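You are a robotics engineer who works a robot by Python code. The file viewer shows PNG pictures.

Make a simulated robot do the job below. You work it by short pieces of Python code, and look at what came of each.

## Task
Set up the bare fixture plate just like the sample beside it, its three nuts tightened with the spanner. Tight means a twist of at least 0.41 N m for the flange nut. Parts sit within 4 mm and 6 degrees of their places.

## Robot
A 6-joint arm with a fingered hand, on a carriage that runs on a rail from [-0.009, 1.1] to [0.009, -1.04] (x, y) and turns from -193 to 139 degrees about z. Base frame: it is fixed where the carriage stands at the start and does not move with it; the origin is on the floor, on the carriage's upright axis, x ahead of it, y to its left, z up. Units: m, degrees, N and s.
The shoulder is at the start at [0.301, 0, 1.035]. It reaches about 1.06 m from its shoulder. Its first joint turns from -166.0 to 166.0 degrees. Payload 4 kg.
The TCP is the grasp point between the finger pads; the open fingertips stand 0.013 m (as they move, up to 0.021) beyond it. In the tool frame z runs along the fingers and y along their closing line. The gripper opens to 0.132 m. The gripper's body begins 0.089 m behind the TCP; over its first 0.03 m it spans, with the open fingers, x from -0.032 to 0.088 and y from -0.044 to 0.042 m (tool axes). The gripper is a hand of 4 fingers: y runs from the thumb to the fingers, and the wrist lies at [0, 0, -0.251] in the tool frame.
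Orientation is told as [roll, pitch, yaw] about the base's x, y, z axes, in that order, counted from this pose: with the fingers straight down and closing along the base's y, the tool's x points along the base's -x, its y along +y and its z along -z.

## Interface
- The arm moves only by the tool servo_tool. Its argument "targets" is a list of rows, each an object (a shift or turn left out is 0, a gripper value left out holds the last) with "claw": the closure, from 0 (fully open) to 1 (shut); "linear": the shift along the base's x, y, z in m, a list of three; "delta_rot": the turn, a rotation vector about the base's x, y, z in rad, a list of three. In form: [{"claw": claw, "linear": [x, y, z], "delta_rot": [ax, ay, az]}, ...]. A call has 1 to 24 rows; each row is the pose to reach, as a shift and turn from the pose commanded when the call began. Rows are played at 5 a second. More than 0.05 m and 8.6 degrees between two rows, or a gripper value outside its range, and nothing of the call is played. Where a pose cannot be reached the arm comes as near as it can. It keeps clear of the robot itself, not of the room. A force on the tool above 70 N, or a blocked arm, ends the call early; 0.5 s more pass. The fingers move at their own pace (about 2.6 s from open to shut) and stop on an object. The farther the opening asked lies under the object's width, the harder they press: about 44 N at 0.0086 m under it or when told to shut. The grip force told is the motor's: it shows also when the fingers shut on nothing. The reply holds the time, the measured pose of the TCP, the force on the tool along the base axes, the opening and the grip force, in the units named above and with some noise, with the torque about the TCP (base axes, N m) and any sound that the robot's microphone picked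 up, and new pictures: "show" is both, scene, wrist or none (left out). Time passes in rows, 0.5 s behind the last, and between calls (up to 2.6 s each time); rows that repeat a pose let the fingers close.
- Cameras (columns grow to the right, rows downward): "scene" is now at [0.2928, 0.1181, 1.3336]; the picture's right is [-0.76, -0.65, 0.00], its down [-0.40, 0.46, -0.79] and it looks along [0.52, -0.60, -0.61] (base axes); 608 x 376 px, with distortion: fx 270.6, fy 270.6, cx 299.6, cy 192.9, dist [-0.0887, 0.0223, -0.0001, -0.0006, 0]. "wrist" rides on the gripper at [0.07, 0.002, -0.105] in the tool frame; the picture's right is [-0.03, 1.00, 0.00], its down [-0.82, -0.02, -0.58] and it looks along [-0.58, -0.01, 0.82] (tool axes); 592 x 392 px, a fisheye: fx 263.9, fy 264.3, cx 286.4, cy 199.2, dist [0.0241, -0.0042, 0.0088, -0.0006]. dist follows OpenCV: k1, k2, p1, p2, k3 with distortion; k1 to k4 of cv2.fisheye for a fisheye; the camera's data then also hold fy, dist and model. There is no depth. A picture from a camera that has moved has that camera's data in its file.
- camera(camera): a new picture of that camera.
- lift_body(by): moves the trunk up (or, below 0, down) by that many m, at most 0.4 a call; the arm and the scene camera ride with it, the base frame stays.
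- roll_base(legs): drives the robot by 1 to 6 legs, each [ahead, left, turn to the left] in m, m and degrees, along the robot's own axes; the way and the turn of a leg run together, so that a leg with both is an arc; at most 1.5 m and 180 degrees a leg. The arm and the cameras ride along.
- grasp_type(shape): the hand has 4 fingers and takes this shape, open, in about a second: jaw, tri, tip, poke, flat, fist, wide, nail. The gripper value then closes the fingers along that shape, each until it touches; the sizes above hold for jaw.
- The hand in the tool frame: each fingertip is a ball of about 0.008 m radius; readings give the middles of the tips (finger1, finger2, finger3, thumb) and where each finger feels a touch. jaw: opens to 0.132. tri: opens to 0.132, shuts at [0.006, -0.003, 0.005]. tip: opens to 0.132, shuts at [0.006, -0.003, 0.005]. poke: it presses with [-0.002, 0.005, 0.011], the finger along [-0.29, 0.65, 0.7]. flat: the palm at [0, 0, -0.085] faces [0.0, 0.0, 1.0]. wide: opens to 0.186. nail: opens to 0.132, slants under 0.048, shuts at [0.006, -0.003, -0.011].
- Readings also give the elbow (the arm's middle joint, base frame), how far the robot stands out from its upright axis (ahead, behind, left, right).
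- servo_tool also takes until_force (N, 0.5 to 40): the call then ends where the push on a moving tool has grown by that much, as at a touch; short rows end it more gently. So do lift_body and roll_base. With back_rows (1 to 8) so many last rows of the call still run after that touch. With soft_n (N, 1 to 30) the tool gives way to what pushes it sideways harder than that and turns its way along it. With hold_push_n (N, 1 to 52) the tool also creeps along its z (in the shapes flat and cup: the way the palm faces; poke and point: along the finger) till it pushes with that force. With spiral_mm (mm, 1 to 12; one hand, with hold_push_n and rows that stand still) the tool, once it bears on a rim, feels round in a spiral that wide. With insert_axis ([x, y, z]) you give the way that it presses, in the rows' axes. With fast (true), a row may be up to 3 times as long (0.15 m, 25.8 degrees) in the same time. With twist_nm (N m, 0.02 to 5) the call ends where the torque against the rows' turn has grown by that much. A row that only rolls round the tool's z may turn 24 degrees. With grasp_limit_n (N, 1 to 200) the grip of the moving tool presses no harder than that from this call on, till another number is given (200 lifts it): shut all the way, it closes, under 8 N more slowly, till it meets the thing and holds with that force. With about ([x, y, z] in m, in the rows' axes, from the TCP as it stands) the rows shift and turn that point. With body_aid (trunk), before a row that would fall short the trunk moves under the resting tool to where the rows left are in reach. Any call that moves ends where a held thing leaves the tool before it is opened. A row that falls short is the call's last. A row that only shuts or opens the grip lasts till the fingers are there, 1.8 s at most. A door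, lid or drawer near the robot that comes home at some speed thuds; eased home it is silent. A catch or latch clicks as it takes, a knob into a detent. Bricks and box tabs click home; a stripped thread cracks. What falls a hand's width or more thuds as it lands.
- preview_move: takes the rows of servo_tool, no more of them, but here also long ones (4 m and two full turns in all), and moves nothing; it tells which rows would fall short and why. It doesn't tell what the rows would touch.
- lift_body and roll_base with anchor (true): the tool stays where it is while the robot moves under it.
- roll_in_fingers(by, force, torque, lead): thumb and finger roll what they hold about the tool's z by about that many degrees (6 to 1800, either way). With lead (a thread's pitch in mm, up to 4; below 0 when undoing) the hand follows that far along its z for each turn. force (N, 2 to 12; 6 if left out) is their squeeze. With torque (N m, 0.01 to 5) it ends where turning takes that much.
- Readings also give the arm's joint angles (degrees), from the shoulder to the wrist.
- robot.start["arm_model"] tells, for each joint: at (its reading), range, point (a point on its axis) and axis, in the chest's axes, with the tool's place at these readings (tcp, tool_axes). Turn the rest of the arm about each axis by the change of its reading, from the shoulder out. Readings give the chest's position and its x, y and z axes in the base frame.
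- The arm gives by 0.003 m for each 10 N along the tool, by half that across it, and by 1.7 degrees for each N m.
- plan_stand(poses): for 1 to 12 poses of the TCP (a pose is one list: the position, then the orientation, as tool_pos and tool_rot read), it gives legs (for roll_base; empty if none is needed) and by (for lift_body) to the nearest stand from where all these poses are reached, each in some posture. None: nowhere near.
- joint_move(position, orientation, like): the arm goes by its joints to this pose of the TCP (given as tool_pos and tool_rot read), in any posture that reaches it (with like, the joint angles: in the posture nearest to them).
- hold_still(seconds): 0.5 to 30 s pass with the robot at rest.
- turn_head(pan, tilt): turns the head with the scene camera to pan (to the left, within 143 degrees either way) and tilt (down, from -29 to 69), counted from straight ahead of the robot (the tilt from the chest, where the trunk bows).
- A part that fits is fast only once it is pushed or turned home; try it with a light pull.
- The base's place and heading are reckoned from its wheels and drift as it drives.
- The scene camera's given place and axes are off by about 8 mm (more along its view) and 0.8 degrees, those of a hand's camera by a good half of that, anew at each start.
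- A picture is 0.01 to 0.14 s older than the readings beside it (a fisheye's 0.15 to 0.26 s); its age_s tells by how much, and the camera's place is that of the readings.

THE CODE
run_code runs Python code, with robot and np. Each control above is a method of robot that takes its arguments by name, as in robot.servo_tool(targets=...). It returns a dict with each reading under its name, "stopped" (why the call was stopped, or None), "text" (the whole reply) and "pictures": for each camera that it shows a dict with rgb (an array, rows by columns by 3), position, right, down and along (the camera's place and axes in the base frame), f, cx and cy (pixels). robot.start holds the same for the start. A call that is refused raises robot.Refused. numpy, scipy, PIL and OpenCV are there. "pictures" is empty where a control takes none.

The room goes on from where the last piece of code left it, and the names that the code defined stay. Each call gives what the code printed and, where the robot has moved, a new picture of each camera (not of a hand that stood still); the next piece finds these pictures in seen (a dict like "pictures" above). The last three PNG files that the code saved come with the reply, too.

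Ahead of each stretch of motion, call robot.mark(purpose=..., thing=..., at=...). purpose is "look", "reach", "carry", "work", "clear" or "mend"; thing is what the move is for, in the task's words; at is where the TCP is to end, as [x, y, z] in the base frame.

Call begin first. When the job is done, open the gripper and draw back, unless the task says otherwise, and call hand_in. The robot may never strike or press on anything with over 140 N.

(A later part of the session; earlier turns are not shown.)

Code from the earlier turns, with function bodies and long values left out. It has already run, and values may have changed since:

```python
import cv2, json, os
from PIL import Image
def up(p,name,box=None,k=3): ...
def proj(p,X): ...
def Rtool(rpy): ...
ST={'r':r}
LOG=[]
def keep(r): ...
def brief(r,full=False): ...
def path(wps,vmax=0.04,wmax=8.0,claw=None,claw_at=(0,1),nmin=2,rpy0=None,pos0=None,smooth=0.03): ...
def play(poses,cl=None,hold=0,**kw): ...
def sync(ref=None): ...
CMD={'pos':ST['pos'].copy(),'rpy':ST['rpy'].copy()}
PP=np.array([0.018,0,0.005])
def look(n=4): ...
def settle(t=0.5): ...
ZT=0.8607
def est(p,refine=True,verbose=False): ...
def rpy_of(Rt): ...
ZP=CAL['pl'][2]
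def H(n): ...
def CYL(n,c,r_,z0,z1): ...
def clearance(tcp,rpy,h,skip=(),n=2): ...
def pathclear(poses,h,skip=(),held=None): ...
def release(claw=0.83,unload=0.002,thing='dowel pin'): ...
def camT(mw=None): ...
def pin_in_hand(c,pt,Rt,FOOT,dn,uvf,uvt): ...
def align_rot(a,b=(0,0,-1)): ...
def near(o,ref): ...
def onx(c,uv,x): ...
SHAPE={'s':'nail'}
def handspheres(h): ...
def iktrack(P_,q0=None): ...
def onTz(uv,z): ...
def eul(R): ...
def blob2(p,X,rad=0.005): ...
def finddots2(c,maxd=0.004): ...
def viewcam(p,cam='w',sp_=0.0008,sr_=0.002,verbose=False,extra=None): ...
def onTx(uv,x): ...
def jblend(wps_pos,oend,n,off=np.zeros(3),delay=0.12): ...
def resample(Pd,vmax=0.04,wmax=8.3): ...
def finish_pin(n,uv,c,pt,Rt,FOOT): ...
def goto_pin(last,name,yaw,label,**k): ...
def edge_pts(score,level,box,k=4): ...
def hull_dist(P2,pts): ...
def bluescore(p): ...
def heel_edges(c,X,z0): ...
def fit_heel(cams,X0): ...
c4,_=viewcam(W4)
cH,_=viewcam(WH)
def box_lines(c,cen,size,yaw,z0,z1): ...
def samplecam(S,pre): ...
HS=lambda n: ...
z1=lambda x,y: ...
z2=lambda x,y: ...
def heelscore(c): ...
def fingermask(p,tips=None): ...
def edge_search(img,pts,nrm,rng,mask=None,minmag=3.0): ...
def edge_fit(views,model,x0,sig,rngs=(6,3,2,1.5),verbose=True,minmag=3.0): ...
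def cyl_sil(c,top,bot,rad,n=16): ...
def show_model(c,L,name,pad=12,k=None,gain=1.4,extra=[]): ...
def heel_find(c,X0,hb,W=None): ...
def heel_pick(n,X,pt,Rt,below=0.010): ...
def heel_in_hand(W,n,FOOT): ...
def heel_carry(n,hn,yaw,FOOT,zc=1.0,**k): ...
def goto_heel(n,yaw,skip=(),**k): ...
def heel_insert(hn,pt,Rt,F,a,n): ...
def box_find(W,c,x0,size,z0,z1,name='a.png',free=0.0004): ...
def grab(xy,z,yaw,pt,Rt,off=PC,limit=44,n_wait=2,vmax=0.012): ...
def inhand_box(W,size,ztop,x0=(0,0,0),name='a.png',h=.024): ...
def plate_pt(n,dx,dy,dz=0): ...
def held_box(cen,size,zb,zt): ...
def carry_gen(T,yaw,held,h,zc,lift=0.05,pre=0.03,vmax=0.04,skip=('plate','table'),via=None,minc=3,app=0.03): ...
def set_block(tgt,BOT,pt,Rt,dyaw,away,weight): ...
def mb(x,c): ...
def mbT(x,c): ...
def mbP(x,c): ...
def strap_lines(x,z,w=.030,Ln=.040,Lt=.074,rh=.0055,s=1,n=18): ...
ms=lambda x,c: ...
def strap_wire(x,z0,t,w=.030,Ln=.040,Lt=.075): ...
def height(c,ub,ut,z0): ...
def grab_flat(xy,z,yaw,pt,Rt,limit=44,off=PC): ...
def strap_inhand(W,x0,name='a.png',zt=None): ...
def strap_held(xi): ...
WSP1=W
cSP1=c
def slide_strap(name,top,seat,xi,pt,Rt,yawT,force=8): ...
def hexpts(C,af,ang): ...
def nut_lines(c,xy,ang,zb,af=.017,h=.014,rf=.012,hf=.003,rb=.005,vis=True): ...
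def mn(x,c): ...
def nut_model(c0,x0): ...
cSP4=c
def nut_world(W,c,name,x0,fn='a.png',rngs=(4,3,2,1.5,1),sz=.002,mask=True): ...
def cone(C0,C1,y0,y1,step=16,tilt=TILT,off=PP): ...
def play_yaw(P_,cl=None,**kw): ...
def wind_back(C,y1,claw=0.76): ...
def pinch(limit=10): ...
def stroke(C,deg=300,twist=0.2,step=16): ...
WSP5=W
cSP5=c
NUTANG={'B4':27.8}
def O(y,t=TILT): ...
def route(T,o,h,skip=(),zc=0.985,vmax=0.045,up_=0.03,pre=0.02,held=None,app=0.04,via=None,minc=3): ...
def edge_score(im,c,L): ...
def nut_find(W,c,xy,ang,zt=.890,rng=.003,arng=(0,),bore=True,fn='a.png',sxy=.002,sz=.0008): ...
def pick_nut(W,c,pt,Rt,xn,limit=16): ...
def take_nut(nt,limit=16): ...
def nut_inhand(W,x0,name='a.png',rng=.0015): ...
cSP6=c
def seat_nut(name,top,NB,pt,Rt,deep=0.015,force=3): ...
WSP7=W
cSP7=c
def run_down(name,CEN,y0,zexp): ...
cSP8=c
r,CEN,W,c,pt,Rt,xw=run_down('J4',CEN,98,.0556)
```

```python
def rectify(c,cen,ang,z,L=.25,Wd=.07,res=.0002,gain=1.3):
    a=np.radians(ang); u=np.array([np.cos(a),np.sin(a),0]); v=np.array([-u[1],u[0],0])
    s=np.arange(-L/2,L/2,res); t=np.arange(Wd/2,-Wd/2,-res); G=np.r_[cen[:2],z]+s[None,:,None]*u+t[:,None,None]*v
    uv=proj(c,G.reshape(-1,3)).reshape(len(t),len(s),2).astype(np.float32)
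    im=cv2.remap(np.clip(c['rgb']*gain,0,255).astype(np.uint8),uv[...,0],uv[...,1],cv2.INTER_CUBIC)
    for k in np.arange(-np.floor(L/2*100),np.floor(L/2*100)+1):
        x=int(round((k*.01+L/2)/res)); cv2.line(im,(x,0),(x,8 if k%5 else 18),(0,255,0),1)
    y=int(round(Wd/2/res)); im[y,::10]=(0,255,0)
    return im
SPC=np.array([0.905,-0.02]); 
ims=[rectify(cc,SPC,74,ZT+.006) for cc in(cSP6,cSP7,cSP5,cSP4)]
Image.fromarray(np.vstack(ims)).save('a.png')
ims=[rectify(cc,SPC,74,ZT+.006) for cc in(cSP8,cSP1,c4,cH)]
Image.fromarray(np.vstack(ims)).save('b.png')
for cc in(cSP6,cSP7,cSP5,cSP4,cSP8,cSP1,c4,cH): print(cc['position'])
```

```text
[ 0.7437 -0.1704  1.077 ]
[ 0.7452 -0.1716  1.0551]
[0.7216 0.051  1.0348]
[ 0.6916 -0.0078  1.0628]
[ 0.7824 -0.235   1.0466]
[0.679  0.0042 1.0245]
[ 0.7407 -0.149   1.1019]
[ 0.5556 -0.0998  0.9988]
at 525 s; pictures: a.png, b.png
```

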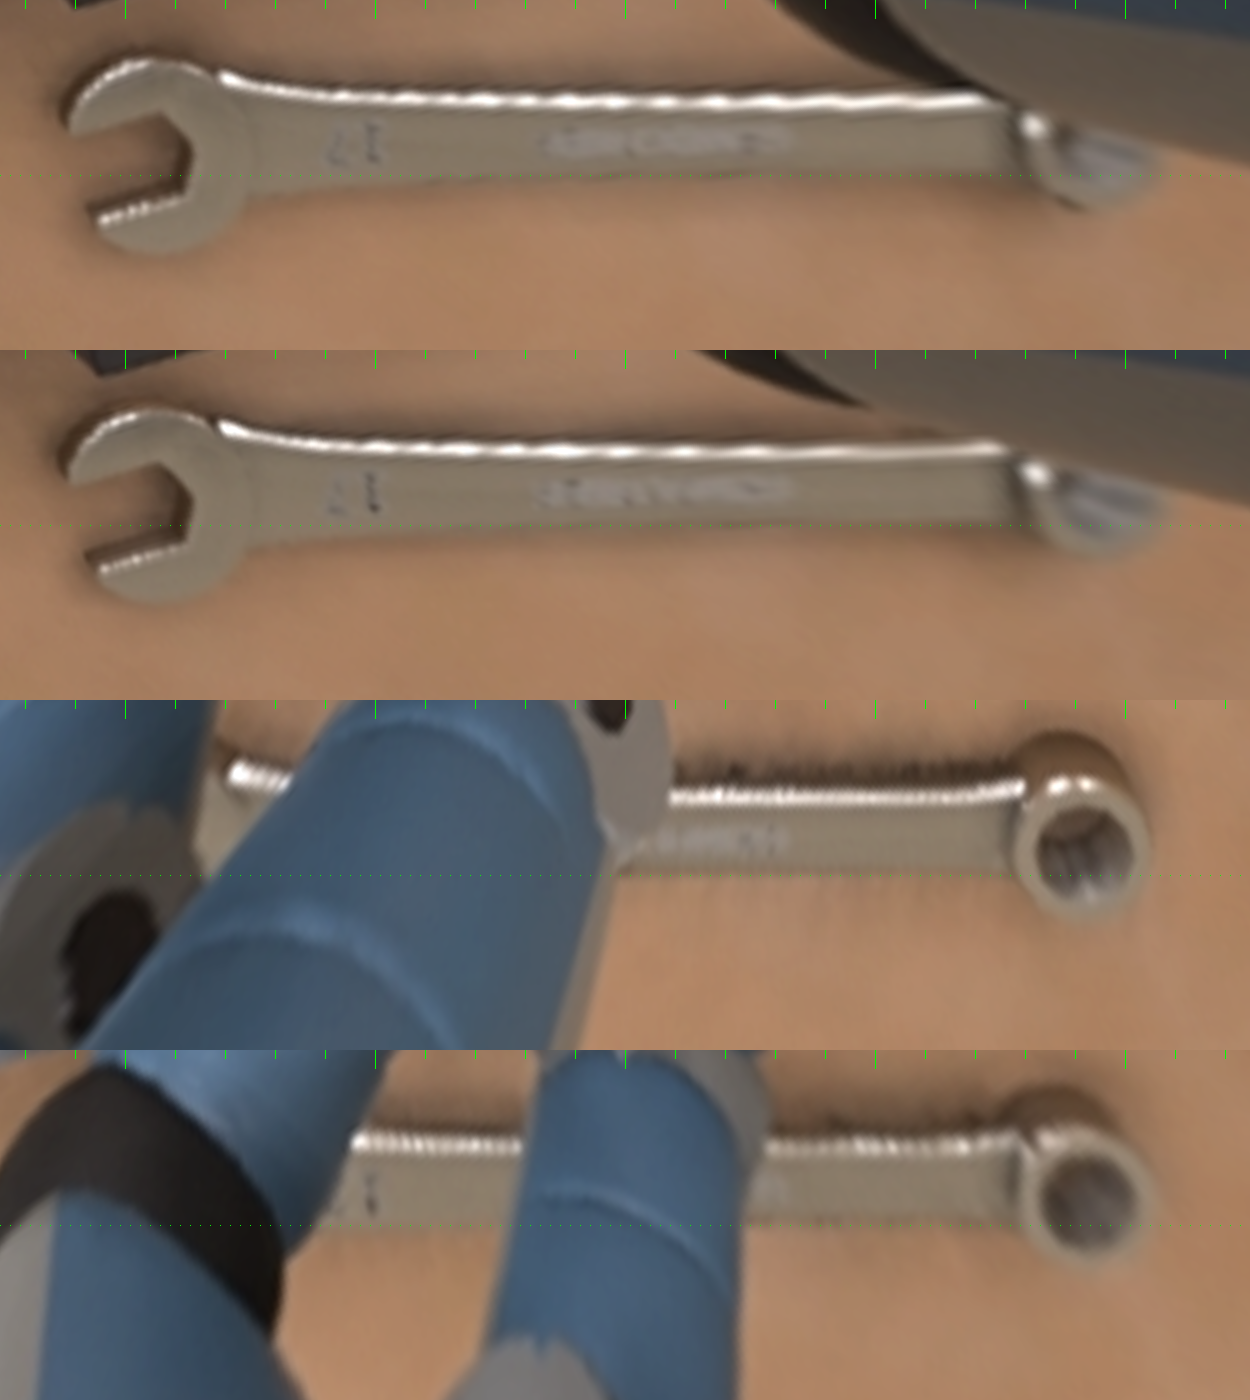

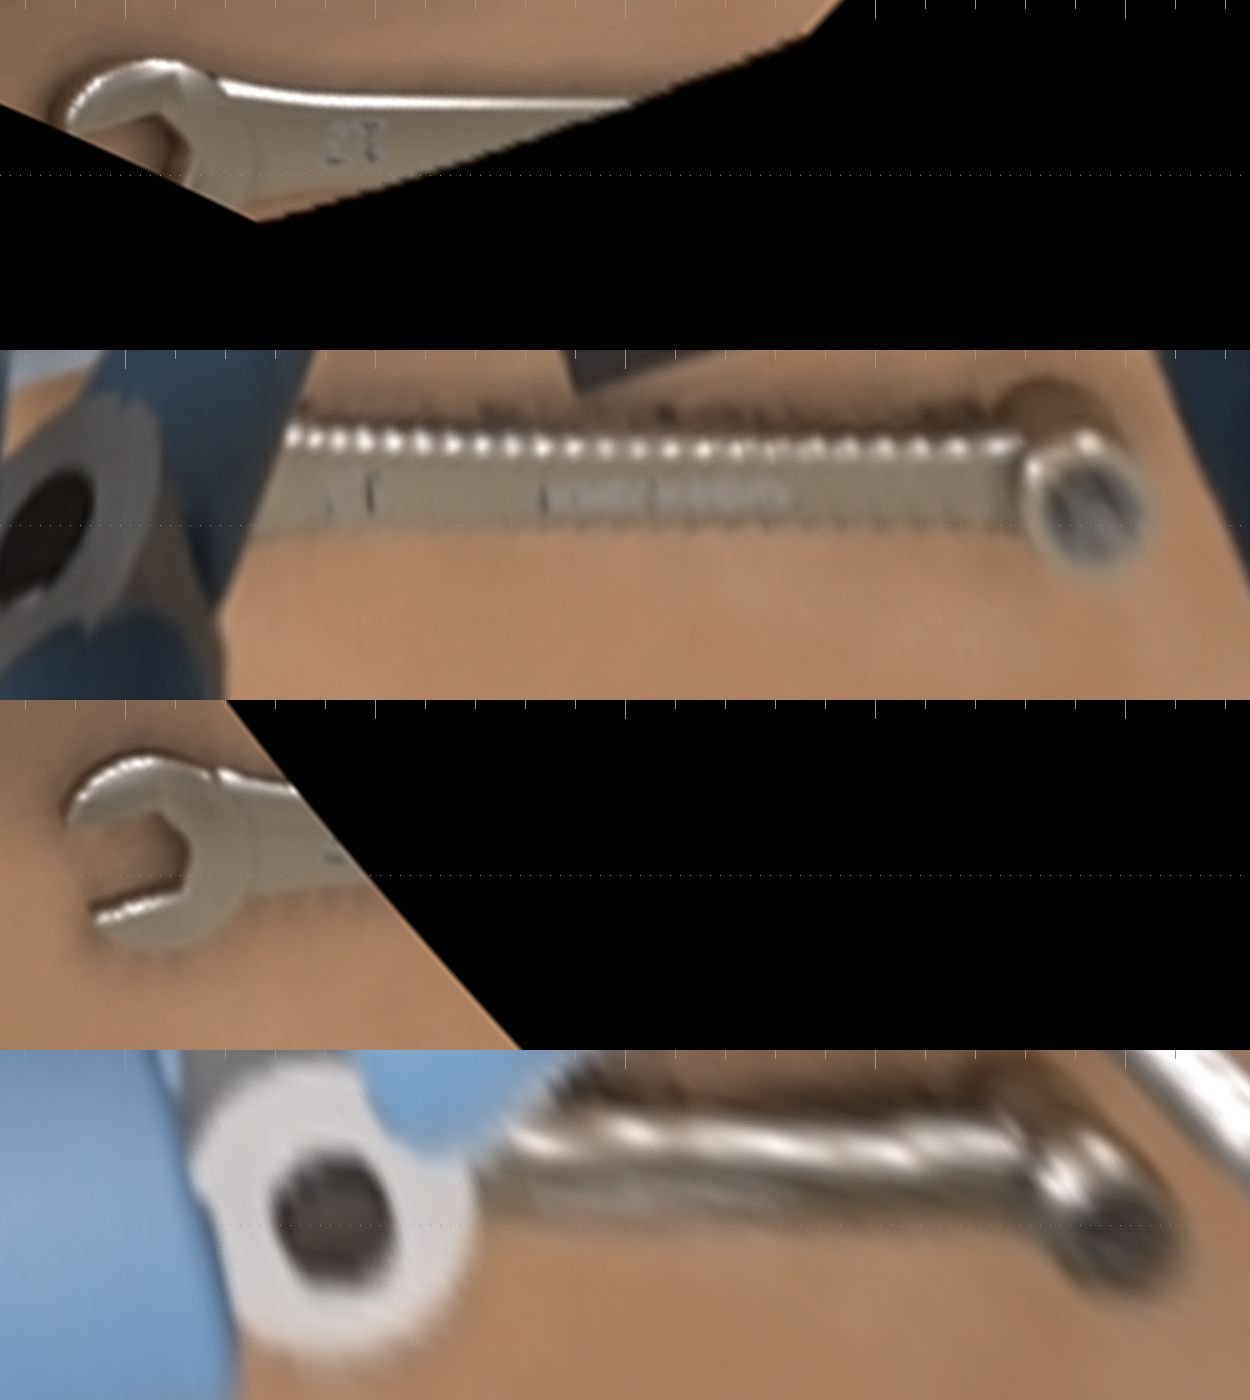

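```python
for l in LOG:
    if l.get('shape')=='nail': print(l['t'],l['tool_pos'],l['tool_rot'],l['ft_force'],l['gripper_width'],l['finger_force'],l['fingertips'],l.get('touch'),l.get('stopped') and l['stopped'][:30])
print(SHAPE)
# thickness of the parts of the spanner from two-view matches in the rectified pictures
def unrect(px,py,z=ZT+.006,cen=SPC,ang=74,L=.25,Wd=.07,res=.0002):
    a=np.radians(ang); u=np.array([np.cos(a),np.sin(a),0]); v=np.array([-u[1],u[0],0]); return np.r_[cen[:2],z]+(px*res-L/2)*u+(Wd/2-py*res)*v
def tri2(obs):
    A=np.zeros((3,3)); b=np.zeros(3)
    for cc,X in obs:
        d=X-cc['position']; d/=np.linalg.norm(d); M=np.eye(3)-np.outer(d,d); A+=M; b+=M@cc['position']
    return np.linalg.solve(A,b)
print('ring top',tri2([(cSP5,unrect(1085,153)),(cSP4,unrect(1090,148)),(cSP1,unrect(1093,162)),(cH,unrect(1115,185)),(cSP7,unrect(1103,160))])-[0,0,ZT])
print('"1"',tri2([(cSP6,unrect(375,145)),(cSP7,unrect(375,143)),(cSP8,unrect(373,143)),(cSP1,unrect(371,146)),(cSP4,unrect(372,142))])-[0,0,ZT])
```

```text
96.2 [0.5671, -0.1253, 0.9416] [0.1, 0.0, -89.9] [-0.1, -0.2, -0.8] 0.1231 0.0 [[0.0182, 0.0714, 0.006], [-0.0177, 0.0727, 0.0062], [-0.0182, -0.0728, 0.0062], [0.0178, -0.0731, 0.0052]] None None
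101.5 [0.5656, -0.1224, 0.9226] [0.1, 0.0, -89.9] [1.0, -0.1, 0.1] 0.0188 0.0 [[0.0193, 0.0178, -0.0107], [-0.0185, 0.0177, -0.0112], [-0.0182, -0.0178, -0.0115], [0.0177, -0.0179, -0.0105]] None None
102.1 [0.5656, -0.1224, 0.9226] [0.1, 0.0, -89.9] [0.8, -0.5, 0.3] 0.0188 0.0 [[0.0193, 0.0178, -0.0107], [-0.0185, 0.0177, -0.0112], [-0.0182, -0.0178, -0.0115], [0.0177, -0.0179, -0.0105]] None None
103.5 [0.5645, -0.1233, 0.872] [0.1, 0.0, -89.2] [0.0, 0.3, 0.2] 0.0148 0.1 [[0.0182, 0.0154, -0.0105], [-0.0177, 0.0152, -0.0108], [-0.0175, -0.016, -0.0105], [0.0182, -0.0146, -0.0111]] None None
104.0 [0.5644, -0.1233, 0.8723] [0.2, 0.1, -89.2] [0.4, -0.3, 0.2] 0.0148 0.0 [[0.0182, 0.0156, -0.0107], [-0.0177, 0.0152, -0.0108], [-0.0175, -0.016, -0.0105], [0.0182, -0.0146, -0.0111]] None None
106.6 [0.5646, -0.1228, 0.859] [0.3, 0.0, -89.2] [-0.7, 0.0, -0.2] 0.0148 0.0 [[0.0178, 0.0149, -0.0108], [-0.0177, 0.0152, -0.0108], [-0.0175, -0.016, -0.0105], [0.0182, -0.0146, -0.0111]] [None, [-0.0183, 0.0522, -0.0262], None, None] stopped in row 10: the force o
107.1 [0.5636, -0.1227, 0.8597] [0.3, 0.0, -89.3] [-2.5, -1.2, 1.5] 0.015 0.2 [[0.0178, 0.0149, -0.0108], [-0.0177, 0.0152, -0.0108], [-0.0175, -0.016, -0.0105], [0.0182, -0.0146, -0.0111]] [[0.0181, 0.0518, -0.0253], [-0.0173, 0.0519, -0.0253], None, None] None
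108.7 [0.565, -0.1228, 0.8578] [0.7, 0.1, -89.3] [-3.9, -0.4, 5.6] 0.01 0.0 [[0.0177, 0.0134, -0.0107], [-0.0183, 0.0132, -0.0112], [-0.0177, -0.0133, -0.0112], [0.0179, -0.0126, -0.0109]] [[0.0176, 0.0506, -0.0267], [-0.0176, 0.0511, -0.0273], None, None] None
110.0 [0.5657, -0.1223, 0.857] [0.3, 0.0, -89.1] [-1.0, -0.1, 1.3] 0.0019 10.4 [[0.0178, 0.0054, -0.0133], [-0.0178, 0.0083, -0.0109], [-0.0181, -0.0108, -0.0115], [0.0177, -0.0063, -0.0119]] [None, [-0.0173, 0.004, -0.0097], [-0.0195, -0.0054, -0.0084], None] None
111.6 [0.5645, -0.1228, 0.8898] [0.2, 0.1, -89.1] [0.4, 0.1, -0.3] 0.0018 9.6 [[0.0178, 0.0054, -0.0133], [-0.0178, 0.0083, -0.0109], [-0.0181, -0.0108, -0.0115], [0.0177, -0.0063, -0.0119]] [None, [-0.0175, 0.0041, -0.0089], [-0.0188, -0.0049, -0.009], None] None
116.1 [0.5754, -0.1679, 0.919] [-51.4, 7.9, 30.7] [0.6, 0.1, -0.3] 0.0018 9.7 [[0.0178, 0.0054, -0.0133], [-0.0178, 0.0083, -0.0109], [-0.0181, -0.0108, -0.0115], [0.0177, -0.0063, -0.0119]] [None, [-0.018, 0.0046, -0.0088], [-0.0184, -0.0049, -0.0087], None] None
120.0 [0.6537, -0.1254, 0.9363] [56.1, 89.8, -141.8] [0.7, -0.6, -0.5] 0.0018 10.0 [[0.0178, 0.0054, -0.0133], [-0.0178, 0.0083, -0.0109], [-0.0181, -0.0108, -0.0115], [0.0177, -0.0063, -0.0119]] [None, [-0.0181, 0.0038, -0.0075], [-0.0192, -0.0045, -0.0081], None] None
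120.6 [0.6539, -0.1255, 0.9366] [50.2, 89.9, -147.7] [-0.6, 0.1, -0.5] 0.0018 10.5 [[0.0178, 0.0054, -0.0133], [-0.0178, 0.0083, -0.0109], [-0.0181, -0.0108, -0.0115], [0.0177, -0.0063, -0.0119]] [None, [-0.0177, 0.0045, -0.0074], [-0.0195, -0.0048, -0.008], None] None
122.8 [0.6525, -0.1227, 0.9222] [48.0, 89.9, -150.3] [0.4, 0.2, -0.3] 0.0018 10.2 [[0.0178, 0.0054, -0.0133], [-0.0178, 0.0083, -0.0109], [-0.0181, -0.0108, -0.0115], [0.0177, -0.0063, -0.0119]] [None, [-0.0181, 0.0041, -0.0078], [-0.0196, -0.0051, -0.0077], None] None
123.3 [0.6525, -0.1228, 0.9222] [47.7, 89.9, -150.3] [0.1, -0.3, 0.0] 0.0018 10.5 [[0.0178, 0.0054, -0.0133], [-0.0178, 0.0083, -0.0109], [-0.0181, -0.0108, -0.0115], [0.0177, -0.0063, -0.0119]] [None, [-0.0184, 0.0039, -0.0086], [-0.0186, -0.0041, -0.008], None] None
124.5 [0.6525, -0.1228, 0.9223] [48.0, 89.8, -150.0] [-0.2, -0.5, 0.7] 0.0148 0.1 [[0.0178, 0.0164, -0.0106], [-0.018, 0.0166, -0.0113], [-0.0183, -0.0159, -0.0113], [0.018, -0.0157, -0.0117]] None None
125.0 [0.6525, -0.1228, 0.9223] [47.6, 89.9, -150.4] [0.0, 0.6, -0.2] 0.015 0.0 [[0.0178, 0.0164, -0.0106], [-0.018, 0.0166, -0.0113], [-0.0183, -0.0159, -0.0113], [0.018, -0.0157, -0.0117]] None None
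128.1 [0.7241, -0.2576, 1.0155] [-34.9, 45.0, 47.8] [0.3, -0.5, -0.1] 0.015 0.1 [[0.0178, 0.0164, -0.0106], [-0.018, 0.0166, -0.0113], [-0.0183, -0.0159, -0.0113], [0.018, -0.0157, -0.0117]] None None
130.9 [0.8162, -0.3872, 0.9873] [-0.1, 0.3, -11.9] [0.6, -0.3, -0.3] 0.015 0.1 [[0.0178, 0.0164, -0.0106], [-0.018, 0.0166, -0.0113], [-0.0183, -0.0159, -0.0113], [0.018, -0.0157, -0.0117]] None None
{'s': 'tip'}
ring top [0.9248 0.0697 0.0081]
"1" [ 0.8847 -0.0668  0.0064]
at 525 s; pictures: none, as the robot has not moved
```

```python
r=release(claw=0.76,unload=0,thing='flange nut'); r=settle()
W=look(6); c,pt,Rt=est(W,verbose=True); WJ0=W; cJ0=c
xw=nut_find(W,c,H('J4'),38,ZP+.056,rng=.0005,arng=range(-9,10,3),bore=False,sxy=.0004,sz=.0005,fn='a.png'); print('J top',(xw[3]-ZP)*1000); NUTANG['J4']=xw[2]
xf=nut_find(W,c,H('F4'),41,ZP+.064,rng=.001,arng=range(-9,10,3),bore=False,sxy=.0006,sz=.0005,fn='b.png')
SP_JAW=unrect(143,163); SP_AX=74.4; uS=np.array([np.cos(np.radians(SP_AX)),np.sin(np.radians(SP_AX)),0])
G=unrect(143+75/.2,141); print(SP_JAW,G)
robot.mark(purpose='reach',thing='spanner',at=[G[0],G[1],ZT-0.003])
p0=CMD['pos']; o0=CMD['rpy']
P_,cl=path([(p0+[0,0,.03],o0),(np.array([0.775,-0.175,1.0]),[0,0,-165])],vmax=0.035)
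print(pathclear(P_,.024,('strapJ4','nutJ4','studJ4')),clearance(P_[-1][:3],P_[-1][3:],.074))
r=play(P_)
r=keep(robot.grasp_type(shape='nail')); SHAPE['s']='nail'
T=np.r_[G[:2],ZT+0.028]; o=O(SP_AX-180,0)
P_,cl=path([(np.r_[G[:2]-[.012,.015],0.985],o+[0,0,-6]),(T+[0,0,.04],o),(T,o)],vmax=0.018,smooth=0.04)
print(len(P_),pathclear(P_,.021,('table',)),pathclear(P_[:9],.05,('table',)))
r=play(P_,[0.80]*len(P_)); r=settle(); brief(r,1)
W=look(6); c,pt,Rt=est(W,verbose=True); print(pt,rpy_of(Rt)); WK1=W; cK1=c
Image.fromarray(np.vstack([rectify(c,SPC,74,ZT+.006),rectify(cSP7,SPC,74,ZT+.006)])).save('c.png')
```

```text
released t 526.3 0.0308 0.1 None [[0.0188, 0.0246, 0.0057], [-0.0179, 0.0229, 0.0067], [-0.0182, -0.0233, 0.0049], [0.0176, -0.0246, 0.0068]]
viewcam n 10 e [1.25 0.04 0.31 1.07 1.29 0.19] rms 0.092
edge fit n 62 med res 0.40
[ 0.7371 -0.2096 39.1451  0.9402]
J top 55.85928614179825
edge fit n 30 med res 0.21
[ 0.7359 -0.1197 45.0574  0.9484]
[ 0.8761 -0.112   0.8667] [ 0.8926 -0.0387  0.8667]
[(19.6, 'alu'), (22.7, 'alu'), (25.8, 'alu')] [(32.7, 'studF4'), (37.1, 'nutF4')]
17 [(20.0, 'spanner'), (21.7, 'spanner'), (23.4, 'spanner')] [(48.0, 'studF4'), (48.1, 'studF4'), (48.2, 'studF4')]
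t 533.7 | stopped None | tool_pos [0.8924, -0.039, 0.8889] | tool_rot [0.0, 0.0, -105.7] | ft_force [0.1, -0.3, 0.0] | wrist_torque [-0.02, -0.01, -0.02] | gripper_width 0.026 | finger_force 0.1
    {'mean force': [0.07, 0.06, -0.11]}
    tips [[0.0181, 0.0207, -0.012], [-0.0179, 0.0209, -0.0119], [-0.0182, -0.0215, -0.0108], [0.0185, -0.0229, -0.0107]] q [-31.7, 48.3, 0.0, 70.6, 0.0, 61.1, 47.3]
viewcam n 5 e [ 0.26 -0.97 -0.85  1.61  0.44 -0.22] rms 0.033
[ 0.8934 -0.0387  0.888 ] [  -0.0204    0.0104 -105.6877]
at 534 s; pictures: scene, wrist, a.png, b.png, c.png
```

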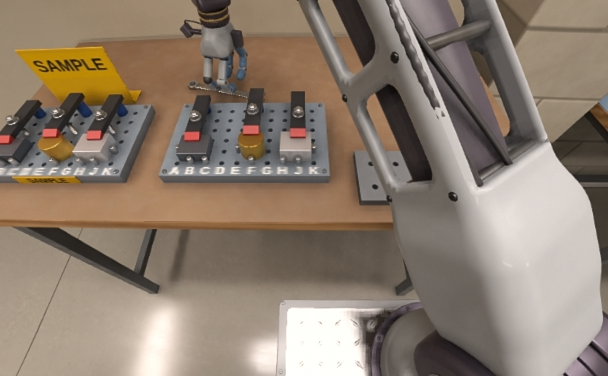

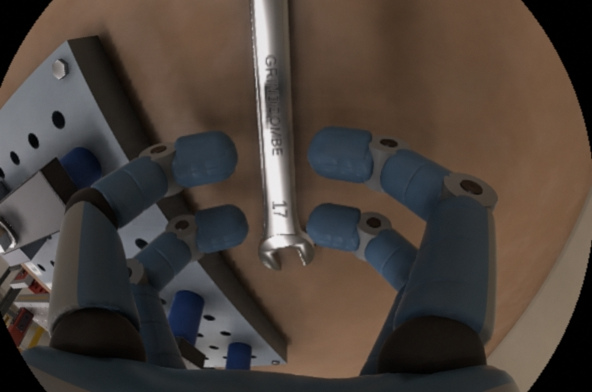

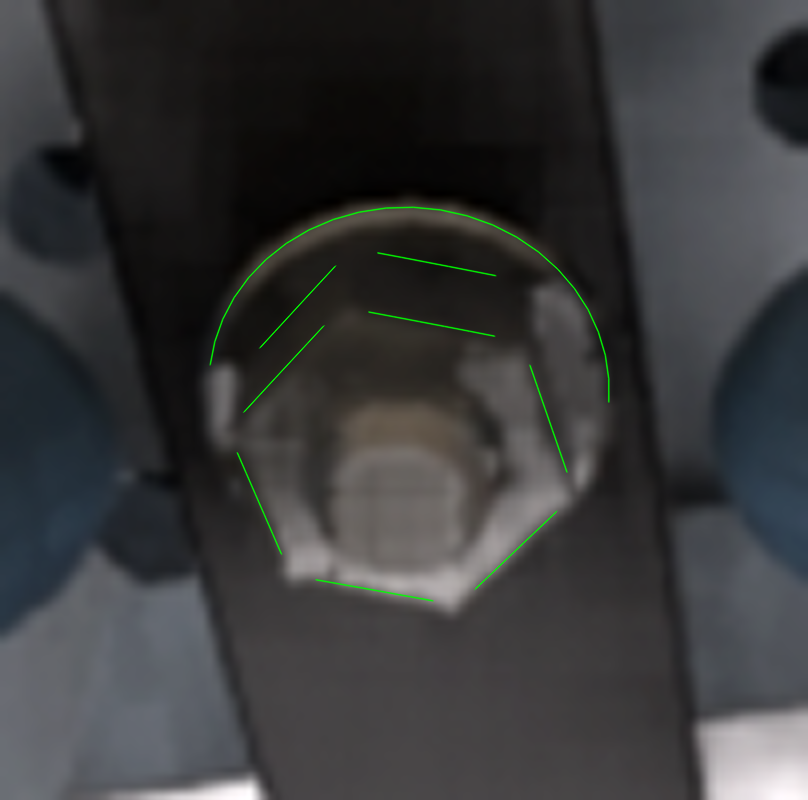

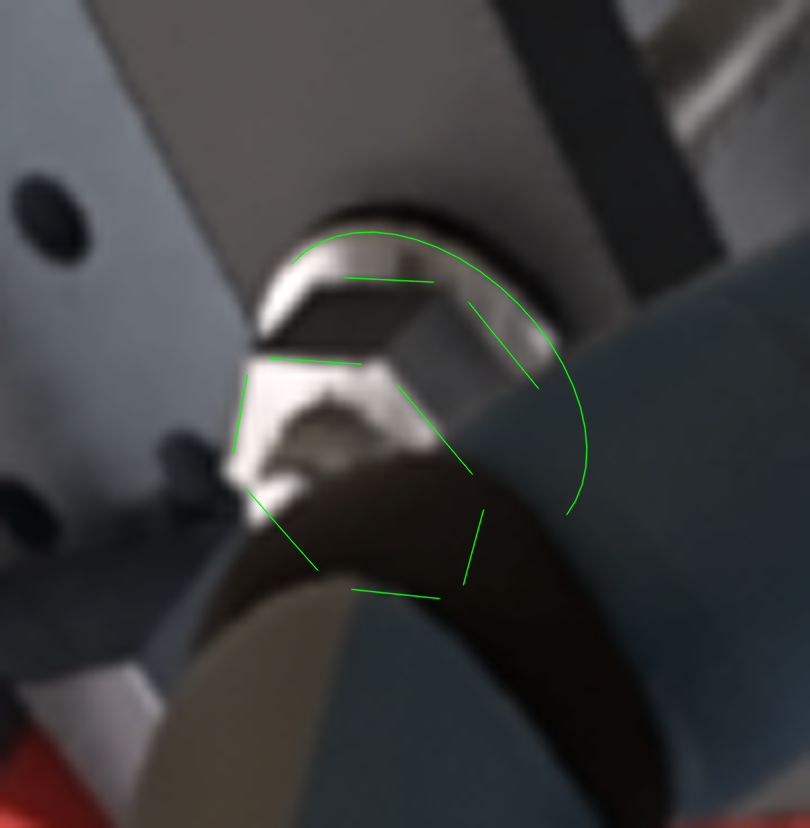

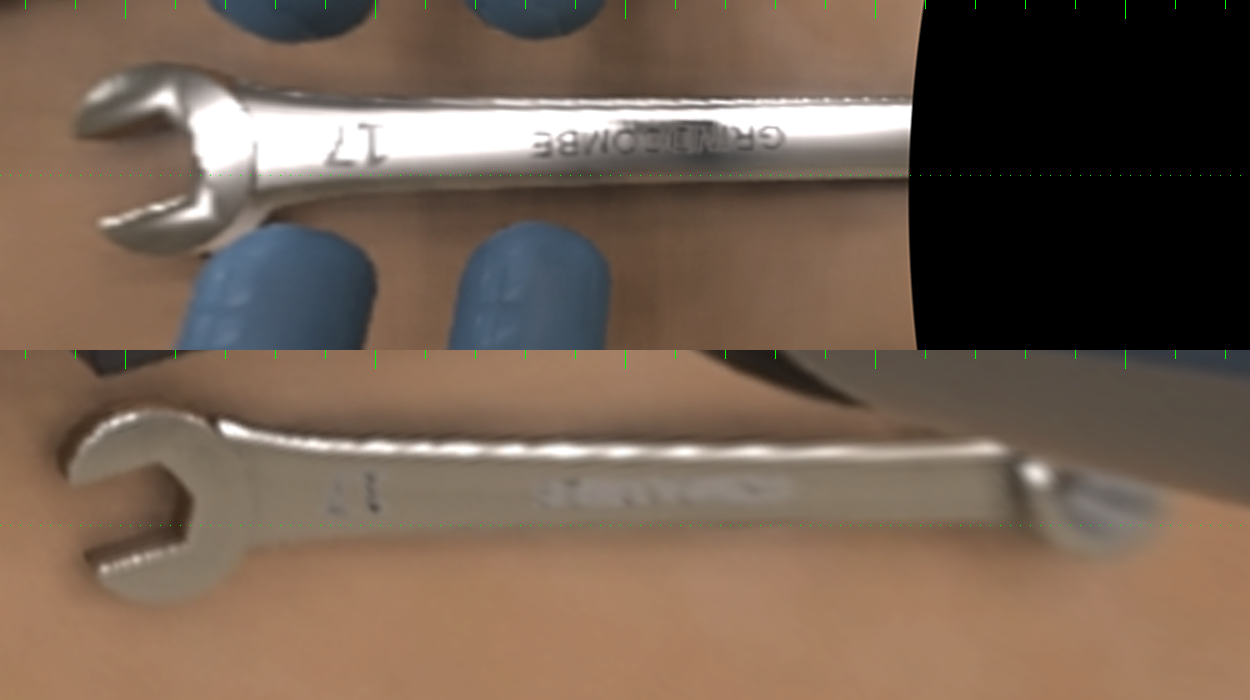

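```python
G=unrect(518,142); o=CMD['rpy']+[0,0,(74.55-180)-rpy_of(Rt)[2]]
Tb=CMD['pos']+np.r_[(G-pt)[:2],ZT-0.0042-pt[2]]
print(clearance(Tb,o,.0215,('table','spanner'),3))
b=np.r_[Tb,o]
zs=[.026,.020,.014,.009,.006,.004,.003,.002,.001,0,-.001,-.002,-.003]
r=play(np.array([b+[0,0,z,0,0,0] for z in zs]),None,0,until_force=3); brief(r,1)
r=settle(); brief(r,1)
W=look(6); c,pt,Rt=est(W,verbose=True); print(pt,rpy_of(Rt)); WK2=W; cK2=c
Image.fromarray(rectify(c,SPC,74,ZT+.006)).save('c.png')
```

```text
[(4.8, 'plate'), (21.0, 'strapB4'), (23.5, 'heelB6')]
t 537.0 | stopped stopped in row 13: the force on the tool changed by as much as was asked; the commanded pose now lies on the row's line, as far along as the tool got | tool_pos [0.8919, -0.0397, 0.8573] | tool_rot [-0.1, 0.0, -105.2] | ft_force [-0.4, 0.7, 0.1] | wrist_torque [0.0, 0.0, 0.01] | gripper_width 0.0258 | finger_force 0.1
    {'touch': [None, None, [-0.0188, -0.0172, -0.0029], None], "joints allow a turn about the tool's z of": [120.0, -220.0], 'stopped in row 13': "the force on the tool changed by as much as was asked; the commanded pose now lies on the row's line, as far along as the tool got"}
    tips [[0.0181, 0.0207, -0.012], [-0.0179, 0.0209, -0.0119], [-0.0182, -0.0215, -0.0108], [0.018, -0.0208, -0.0112]] q [-31.7, 50.2, 0.0, 72.1, 0.0, 57.7, 46.8]
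t 537.5 | stopped None | tool_pos [0.8919, -0.0397, 0.8573] | tool_rot [-0.1, 0.0, -105.2] | ft_force [0.0, -0.3, 0.0] | wrist_torque [-0.01, 0.05, -0.01] | gripper_width 0.0258 | finger_force 0.0
    {'mean force': [0.19, -0.48, 0.78], 'touch': [None, None, [-0.0187, -0.0167, -0.0026], None]}
    tips [[0.0181, 0.0207, -0.012], [-0.0179, 0.0209, -0.0119], [-0.0182, -0.0215, -0.0108], [0.018, -0.0208, -0.0112]] q [-31.7, 50.2, 0.0, 72.1, 0.0, 57.7, 46.8]
viewcam: only 0
[ 0.8921 -0.0393  0.8584] [  -0.1142   -0.0259 -105.1595]
at 537 s; pictures: scene, wrist, c.png
```

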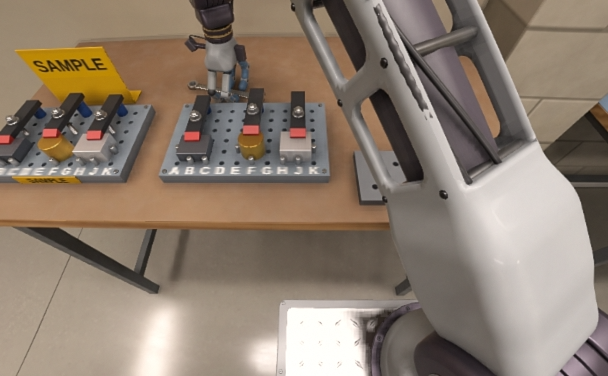

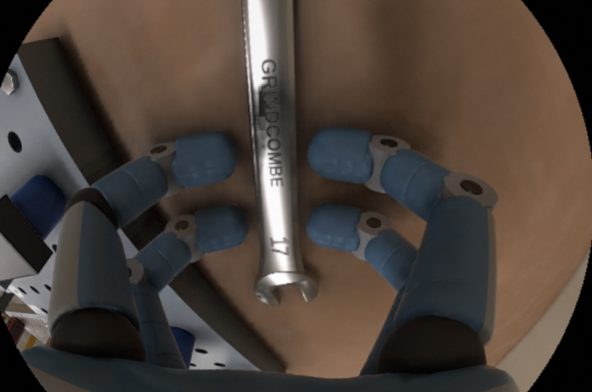

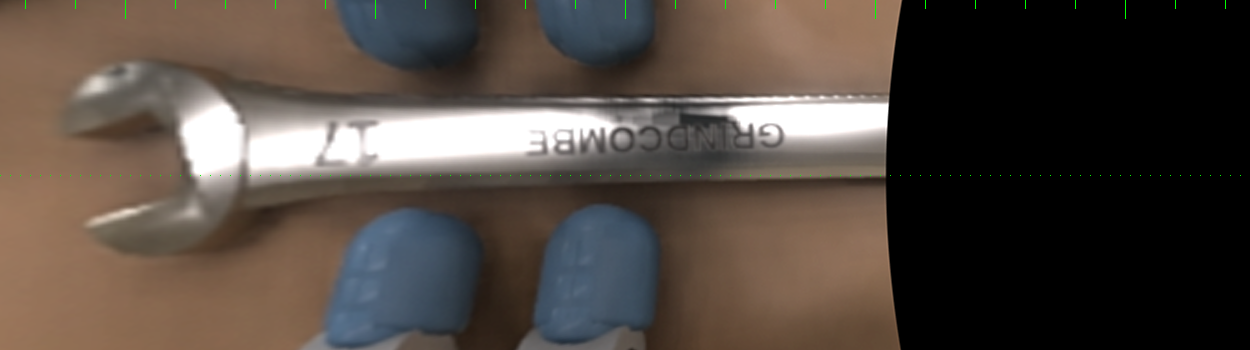

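```python
CMD['rpy']=o.copy()
b=np.r_[CMD['pos'],CMD['rpy']]
r=play(np.array([b,b,b]),[None,1.0,1.0],hold_push_n=3,grasp_limit_n=30); brief(r,1)
r=settle(); brief(r,1)
W=look(6); c,pt,Rt=est(W,refine=False); print(pt,rpy_of(Rt)); WK3=W; cK3=c
Image.fromarray(np.vstack([rectify(c,SPC,74,ZT+.006),rectify(cK2,SPC,74,ZT+.006)])).save('c.png')
```

```text
t 539.4 | stopped None | tool_pos [0.8923, -0.0396, 0.8574] | tool_rot [0.1, 0.2, -105.2] | ft_force [0.0, -0.7, 5.0] | wrist_torque [0.05, 0.02, 0.0] | gripper_width 0.0149 | finger_force 5.5
    {'mean force': [-0.02, -0.23, 2.68], 'touch': [[0.0169, 0.0078, -0.0085], [-0.0203, 0.0092, -0.0072], [-0.0201, -0.01, -0.0074], [0.0198, -0.0086, -0.0081]], "joints allow a turn about the tool's z of": [120.0, -220.0]}
    tips [[0.0183, 0.0125, -0.012], [-0.0183, 0.0138, -0.0117], [-0.0182, -0.015, -0.0115], [0.0185, -0.0148, -0.0112]] q [-31.6, 50.2, 0.0, 72.2, 0.2, 57.5, 46.7]
t 539.9 | stopped None | tool_pos [0.8926, -0.0389, 0.858] | tool_rot [0.1, 0.1, -105.3] | ft_force [0.5, 0.1, 4.7] | wrist_torque [-0.02, 0.03, -0.04] | gripper_width 0.0158 | finger_force 4.7
    {'mean force': [0.81, -0.44, 5.03], 'touch': [[0.017, 0.0084, -0.0076], [-0.0194, 0.0087, -0.0075], [-0.0186, -0.0102, -0.0077], [0.0181, -0.0104, -0.0091]]}
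    tips [[0.0183, 0.0125, -0.012], [-0.0183, 0.0138, -0.0117], [-0.0182, -0.015, -0.0115], [0.0177, -0.0149, -0.0126]] q [-31.7, 50.2, 0.0, 72.1, 0.1, 57.6, 46.8]
[ 0.8935 -0.0401  0.8572] [  -0.0266    0.0668 -105.2675]
at 540 s; pictures: scene, wrist, c.png
```

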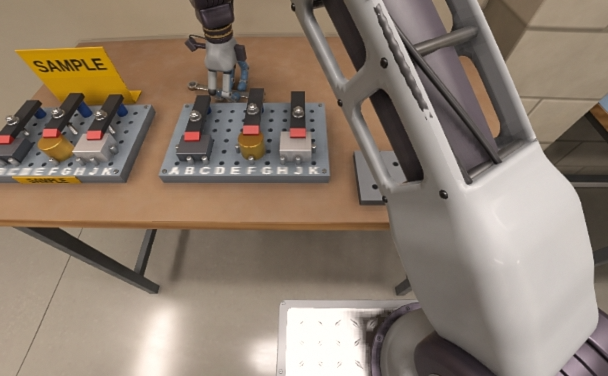

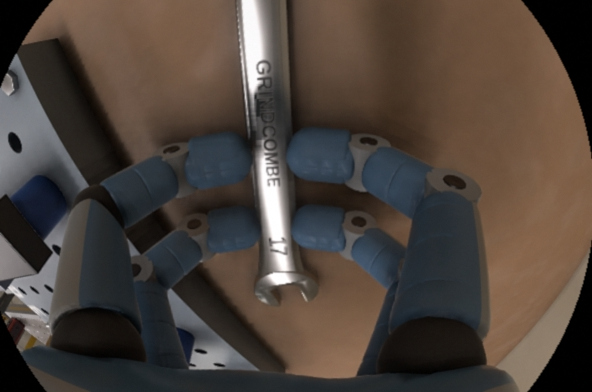

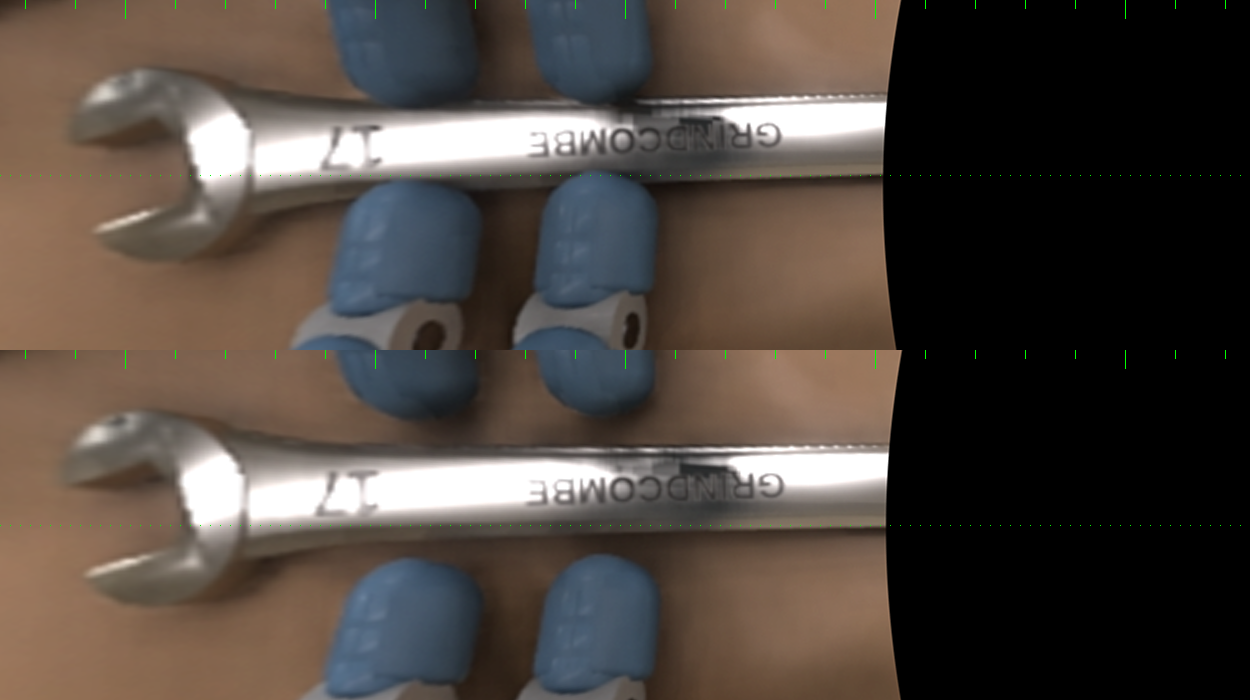

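```python
sync(); b=np.r_[CMD['pos'],CMD['rpy']]
r=play(np.array([b]*8),[1.0]*8,hold_push_n=14,grasp_limit_n=30); print(r['text'])
r=settle(); brief(r,1)
W=look(6); c,pt,Rt=est(W,refine=False); print(pt,rpy_of(Rt))
up(W,'a.png',(170,110,380,320),5)
```

```text
t: 541.6
tool_pos: [0.8928, -0.0395, 0.8551]
tool_rot: [0.0, 0.0, -105.3]
ft_force: [-1.6, -1.2, 13.6]
mean force: [-0.85, -0.7, 11.98]
wrist_torque: [-0.11, 0.02, -0.06]
gripper_width: 0.0173
finger_force: 5.1
shape: nail
fingertips: [[0.0188, 0.0146, -0.0122], [-0.0178, 0.0148, -0.0131], [-0.0175, -0.0151, -0.0128], [0.0177, -0.016, -0.0115]]
touch: [[0.0175, 0.0087, -0.0106], [-0.0196, 0.0091, -0.0102], [-0.0181, -0.01, -0.0097], [0.0176, -0.0101, -0.0112]]
joint angles: [-31.7, 50.4, 0.0, 72.0, -0.1, 57.5, 47.0]
elbow: [0.6042, -0.2168, 1.2747]
joints allow a turn about the tool's z of: [120.0, -220.0]
trunk travel left (down, up): [-0.35, 0.278]
robot x, y, heading: [0.0027, -0.4004, -0.0]
stands out: [0.961, 0.3, 1.732, 0.87]
chest position: [0.3028, -0.4003, 1.0349]
chest axes: [[1.0, -0.0014, 0.0004], [0.0014, 1.0, 0.0002], [-0.0004, -0.0002, 1.0]]
head pan, tilt: [0.0, 57.9]
t 542.2 | stopped None | tool_pos [0.8928, -0.0395, 0.8551] | tool_rot [0.0, 0.0, -105.3] | ft_force [-1.8, -0.9, 12.4] | wrist_torque [-0.09, 0.04, -0.06] | gripper_width 0.0173 | finger_force 4.6
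    {'mean force': [-1.67, -0.65, 13.17], 'touch': [[0.0181, 0.0095, -0.0094], [-0.0184, 0.0095, -0.0101], [-0.0175, -0.0099, -0.0101], [0.0184, -0.0104, -0.0105]]}
    tips [[0.0188, 0.0146, -0.0122], [-0.0178, 0.0148, -0.0131], [-0.0175, -0.0151, -0.0128], [0.0177, -0.016, -0.0115]] q [-31.7, 50.4, 0.0, 72.0, -0.1, 57.5, 47.0]
[ 0.8927 -0.0394  0.8545] [   0.1097    0.0266 -105.2866]
at 542 s; pictures: scene, wrist, a.png
```

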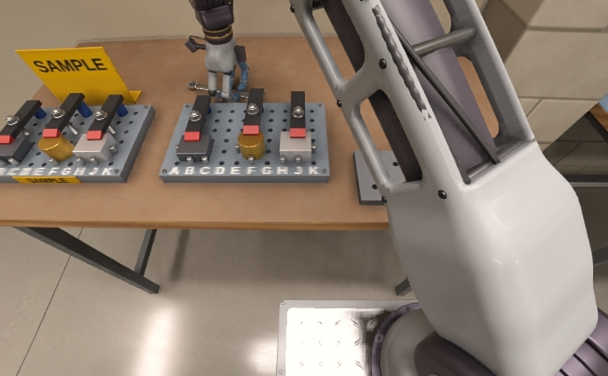

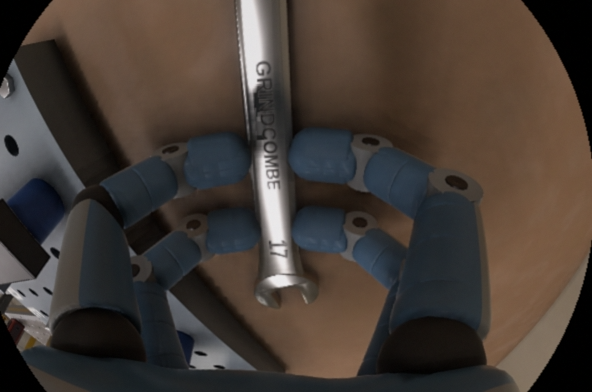

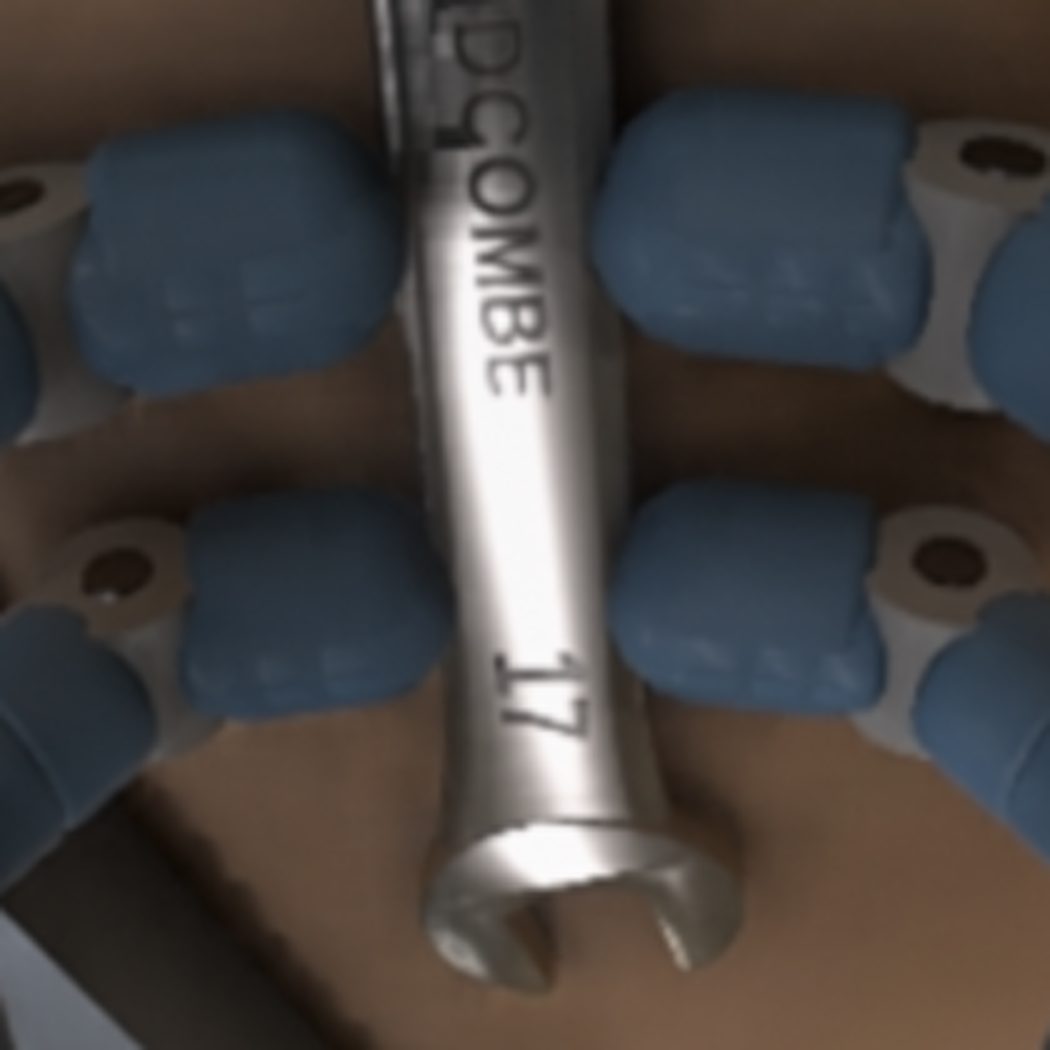

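```python
b=np.r_[CMD['pos'],CMD['rpy']]
r=play(np.array([b]*2),[0.83,0.83]); brief(r,1)
r=play(np.array([b]*3),[1.0]*3,grasp_limit_n=30); brief(r,1)
r=settle(); brief(r,1)
```

```text
t 544.7 | stopped None | tool_pos [0.8926, -0.038, 0.8578] | tool_rot [-0.1, 0.0, -105.2] | ft_force [0.4, -0.8, 0.8] | wrist_torque [-0.02, -0.03, -0.01] | gripper_width 0.0213 | finger_force 0.1
    {'mean force': [0.29, -0.01, 0.42], "joints allow a turn about the tool's z of": [120.0, -220.0]}
    tips [[0.0176, 0.018, -0.0106], [-0.018, 0.0187, -0.0107], [-0.0184, -0.0193, -0.0106], [0.0179, -0.0193, -0.0103]] q [-31.7, 50.2, 0.0, 72.0, 0.0, 57.8, 46.8]
t 546.0 | stopped None | tool_pos [0.8923, -0.0383, 0.859] | tool_rot [-0.1, 0.3, -105.2] | ft_force [0.1, 0.3, 2.3] | wrist_torque [0.15, -0.02, 0.06] | gripper_width 0.0139 | finger_force 4.5
    {'mean force': [-0.2, 0.16, 1.1], 'touch': [[0.0172, 0.0084, -0.0062], [-0.02, 0.0091, -0.0058], [-0.0199, -0.0097, -0.0052], [0.0157, -0.008, -0.006]], "joints allow a turn about the tool's z of": [120.0, -220.0]}
    tips [[0.0185, 0.0132, -0.011], [-0.0184, 0.0137, -0.0117], [-0.0178, -0.0157, -0.0109], [0.0179, -0.0143, -0.0118]] q [-31.6, 50.1, 0.0, 72.1, 0.3, 57.6, 46.7]
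t 546.5 | stopped None | tool_pos [0.8923, -0.0383, 0.8595] | tool_rot [-0.1, 0.2, -105.2] | ft_force [-0.3, -0.4, 3.4] | wrist_torque [0.09, 0.02, -0.03] | gripper_width 0.0139 | finger_force 4.8
    {'mean force': [0.12, 0.02, 2.55], 'touch': [[0.0175, 0.0075, -0.0064], [-0.0198, 0.0088, -0.0058], [-0.0204, -0.0098, -0.006], [0.0178, -0.0089, -0.0065]]}
    tips [[0.018, 0.014, -0.0112], [-0.0185, 0.0154, -0.0112], [-0.0178, -0.0157, -0.0109], [0.0179, -0.0143, -0.0118]] q [-31.6, 50.1, 0.0, 72.0, 0.2, 57.8, 46.7]
at 547 s; pictures: scene, wrist
```

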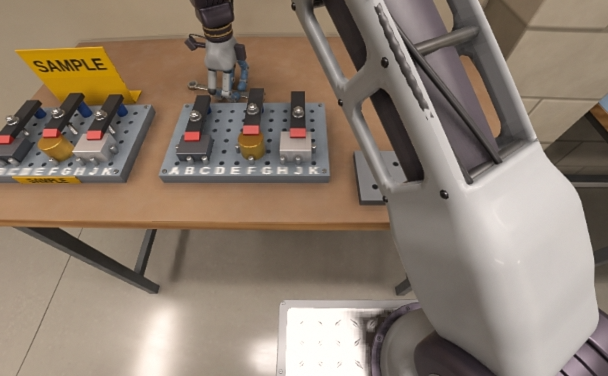

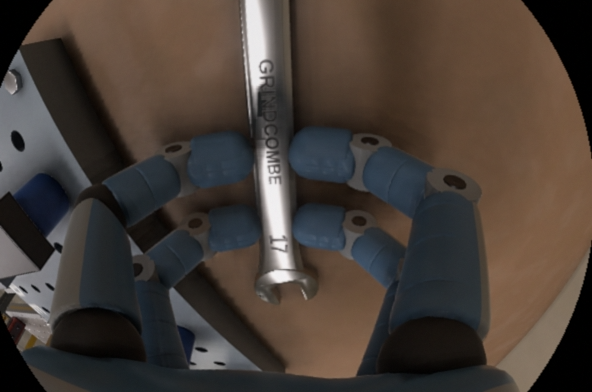

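```python
robot.mark(purpose='mend',thing='spanner',at=[0.8925,-0.039,0.855])
sync(); b=np.r_[CMD['pos'],CMD['rpy']]
r=play(np.array([b]*14),[0.835]*6+[1.0]*8,hold_push_n=16,grasp_limit_n=30); print(r['text'])
```

```text
t: 550.6
tool_pos: [0.8944, -0.0372, 0.855]
tool_rot: [0.2, 0.2, -105.3]
ft_force: [-1.0, -1.6, 15.3]
mean force: [-0.69, -1.01, 13.68]
wrist_torque: [-0.04, 0.0, -0.04]
gripper_width: 0.0167
finger_force: 5.4
shape: nail
fingertips: [[0.0181, 0.0146, -0.0133], [-0.0183, 0.0146, -0.0129], [-0.0171, -0.0153, -0.0128], [0.0176, -0.0151, -0.013]]
touch: [[0.0181, 0.0086, -0.0114], [-0.0194, 0.0093, -0.0112], [-0.0192, -0.0093, -0.0115], [0.0183, -0.0116, -0.0086]]
joint angles: [-31.7, 50.5, 0.0, 72.0, 0.0, 57.3, 46.9]
elbow: [0.6027, -0.2193, 1.2751]
joints allow a turn about the tool's z of: [120.0, -220.0]
trunk travel left (down, up): [-0.35, 0.278]
robot x, y, heading: [0.0027, -0.4004, -0.0]
stands out: [0.962, 0.3, 1.732, 0.87]
chest position: [0.3028, -0.4003, 1.0349]
chest axes: [[1.0, -0.0014, 0.0005], [0.0014, 1.0, 0.0002], [-0.0005, -0.0002, 1.0]]
head pan, tilt: [0.0, 57.9]
at 551 s; pictures: scene, wrist
```

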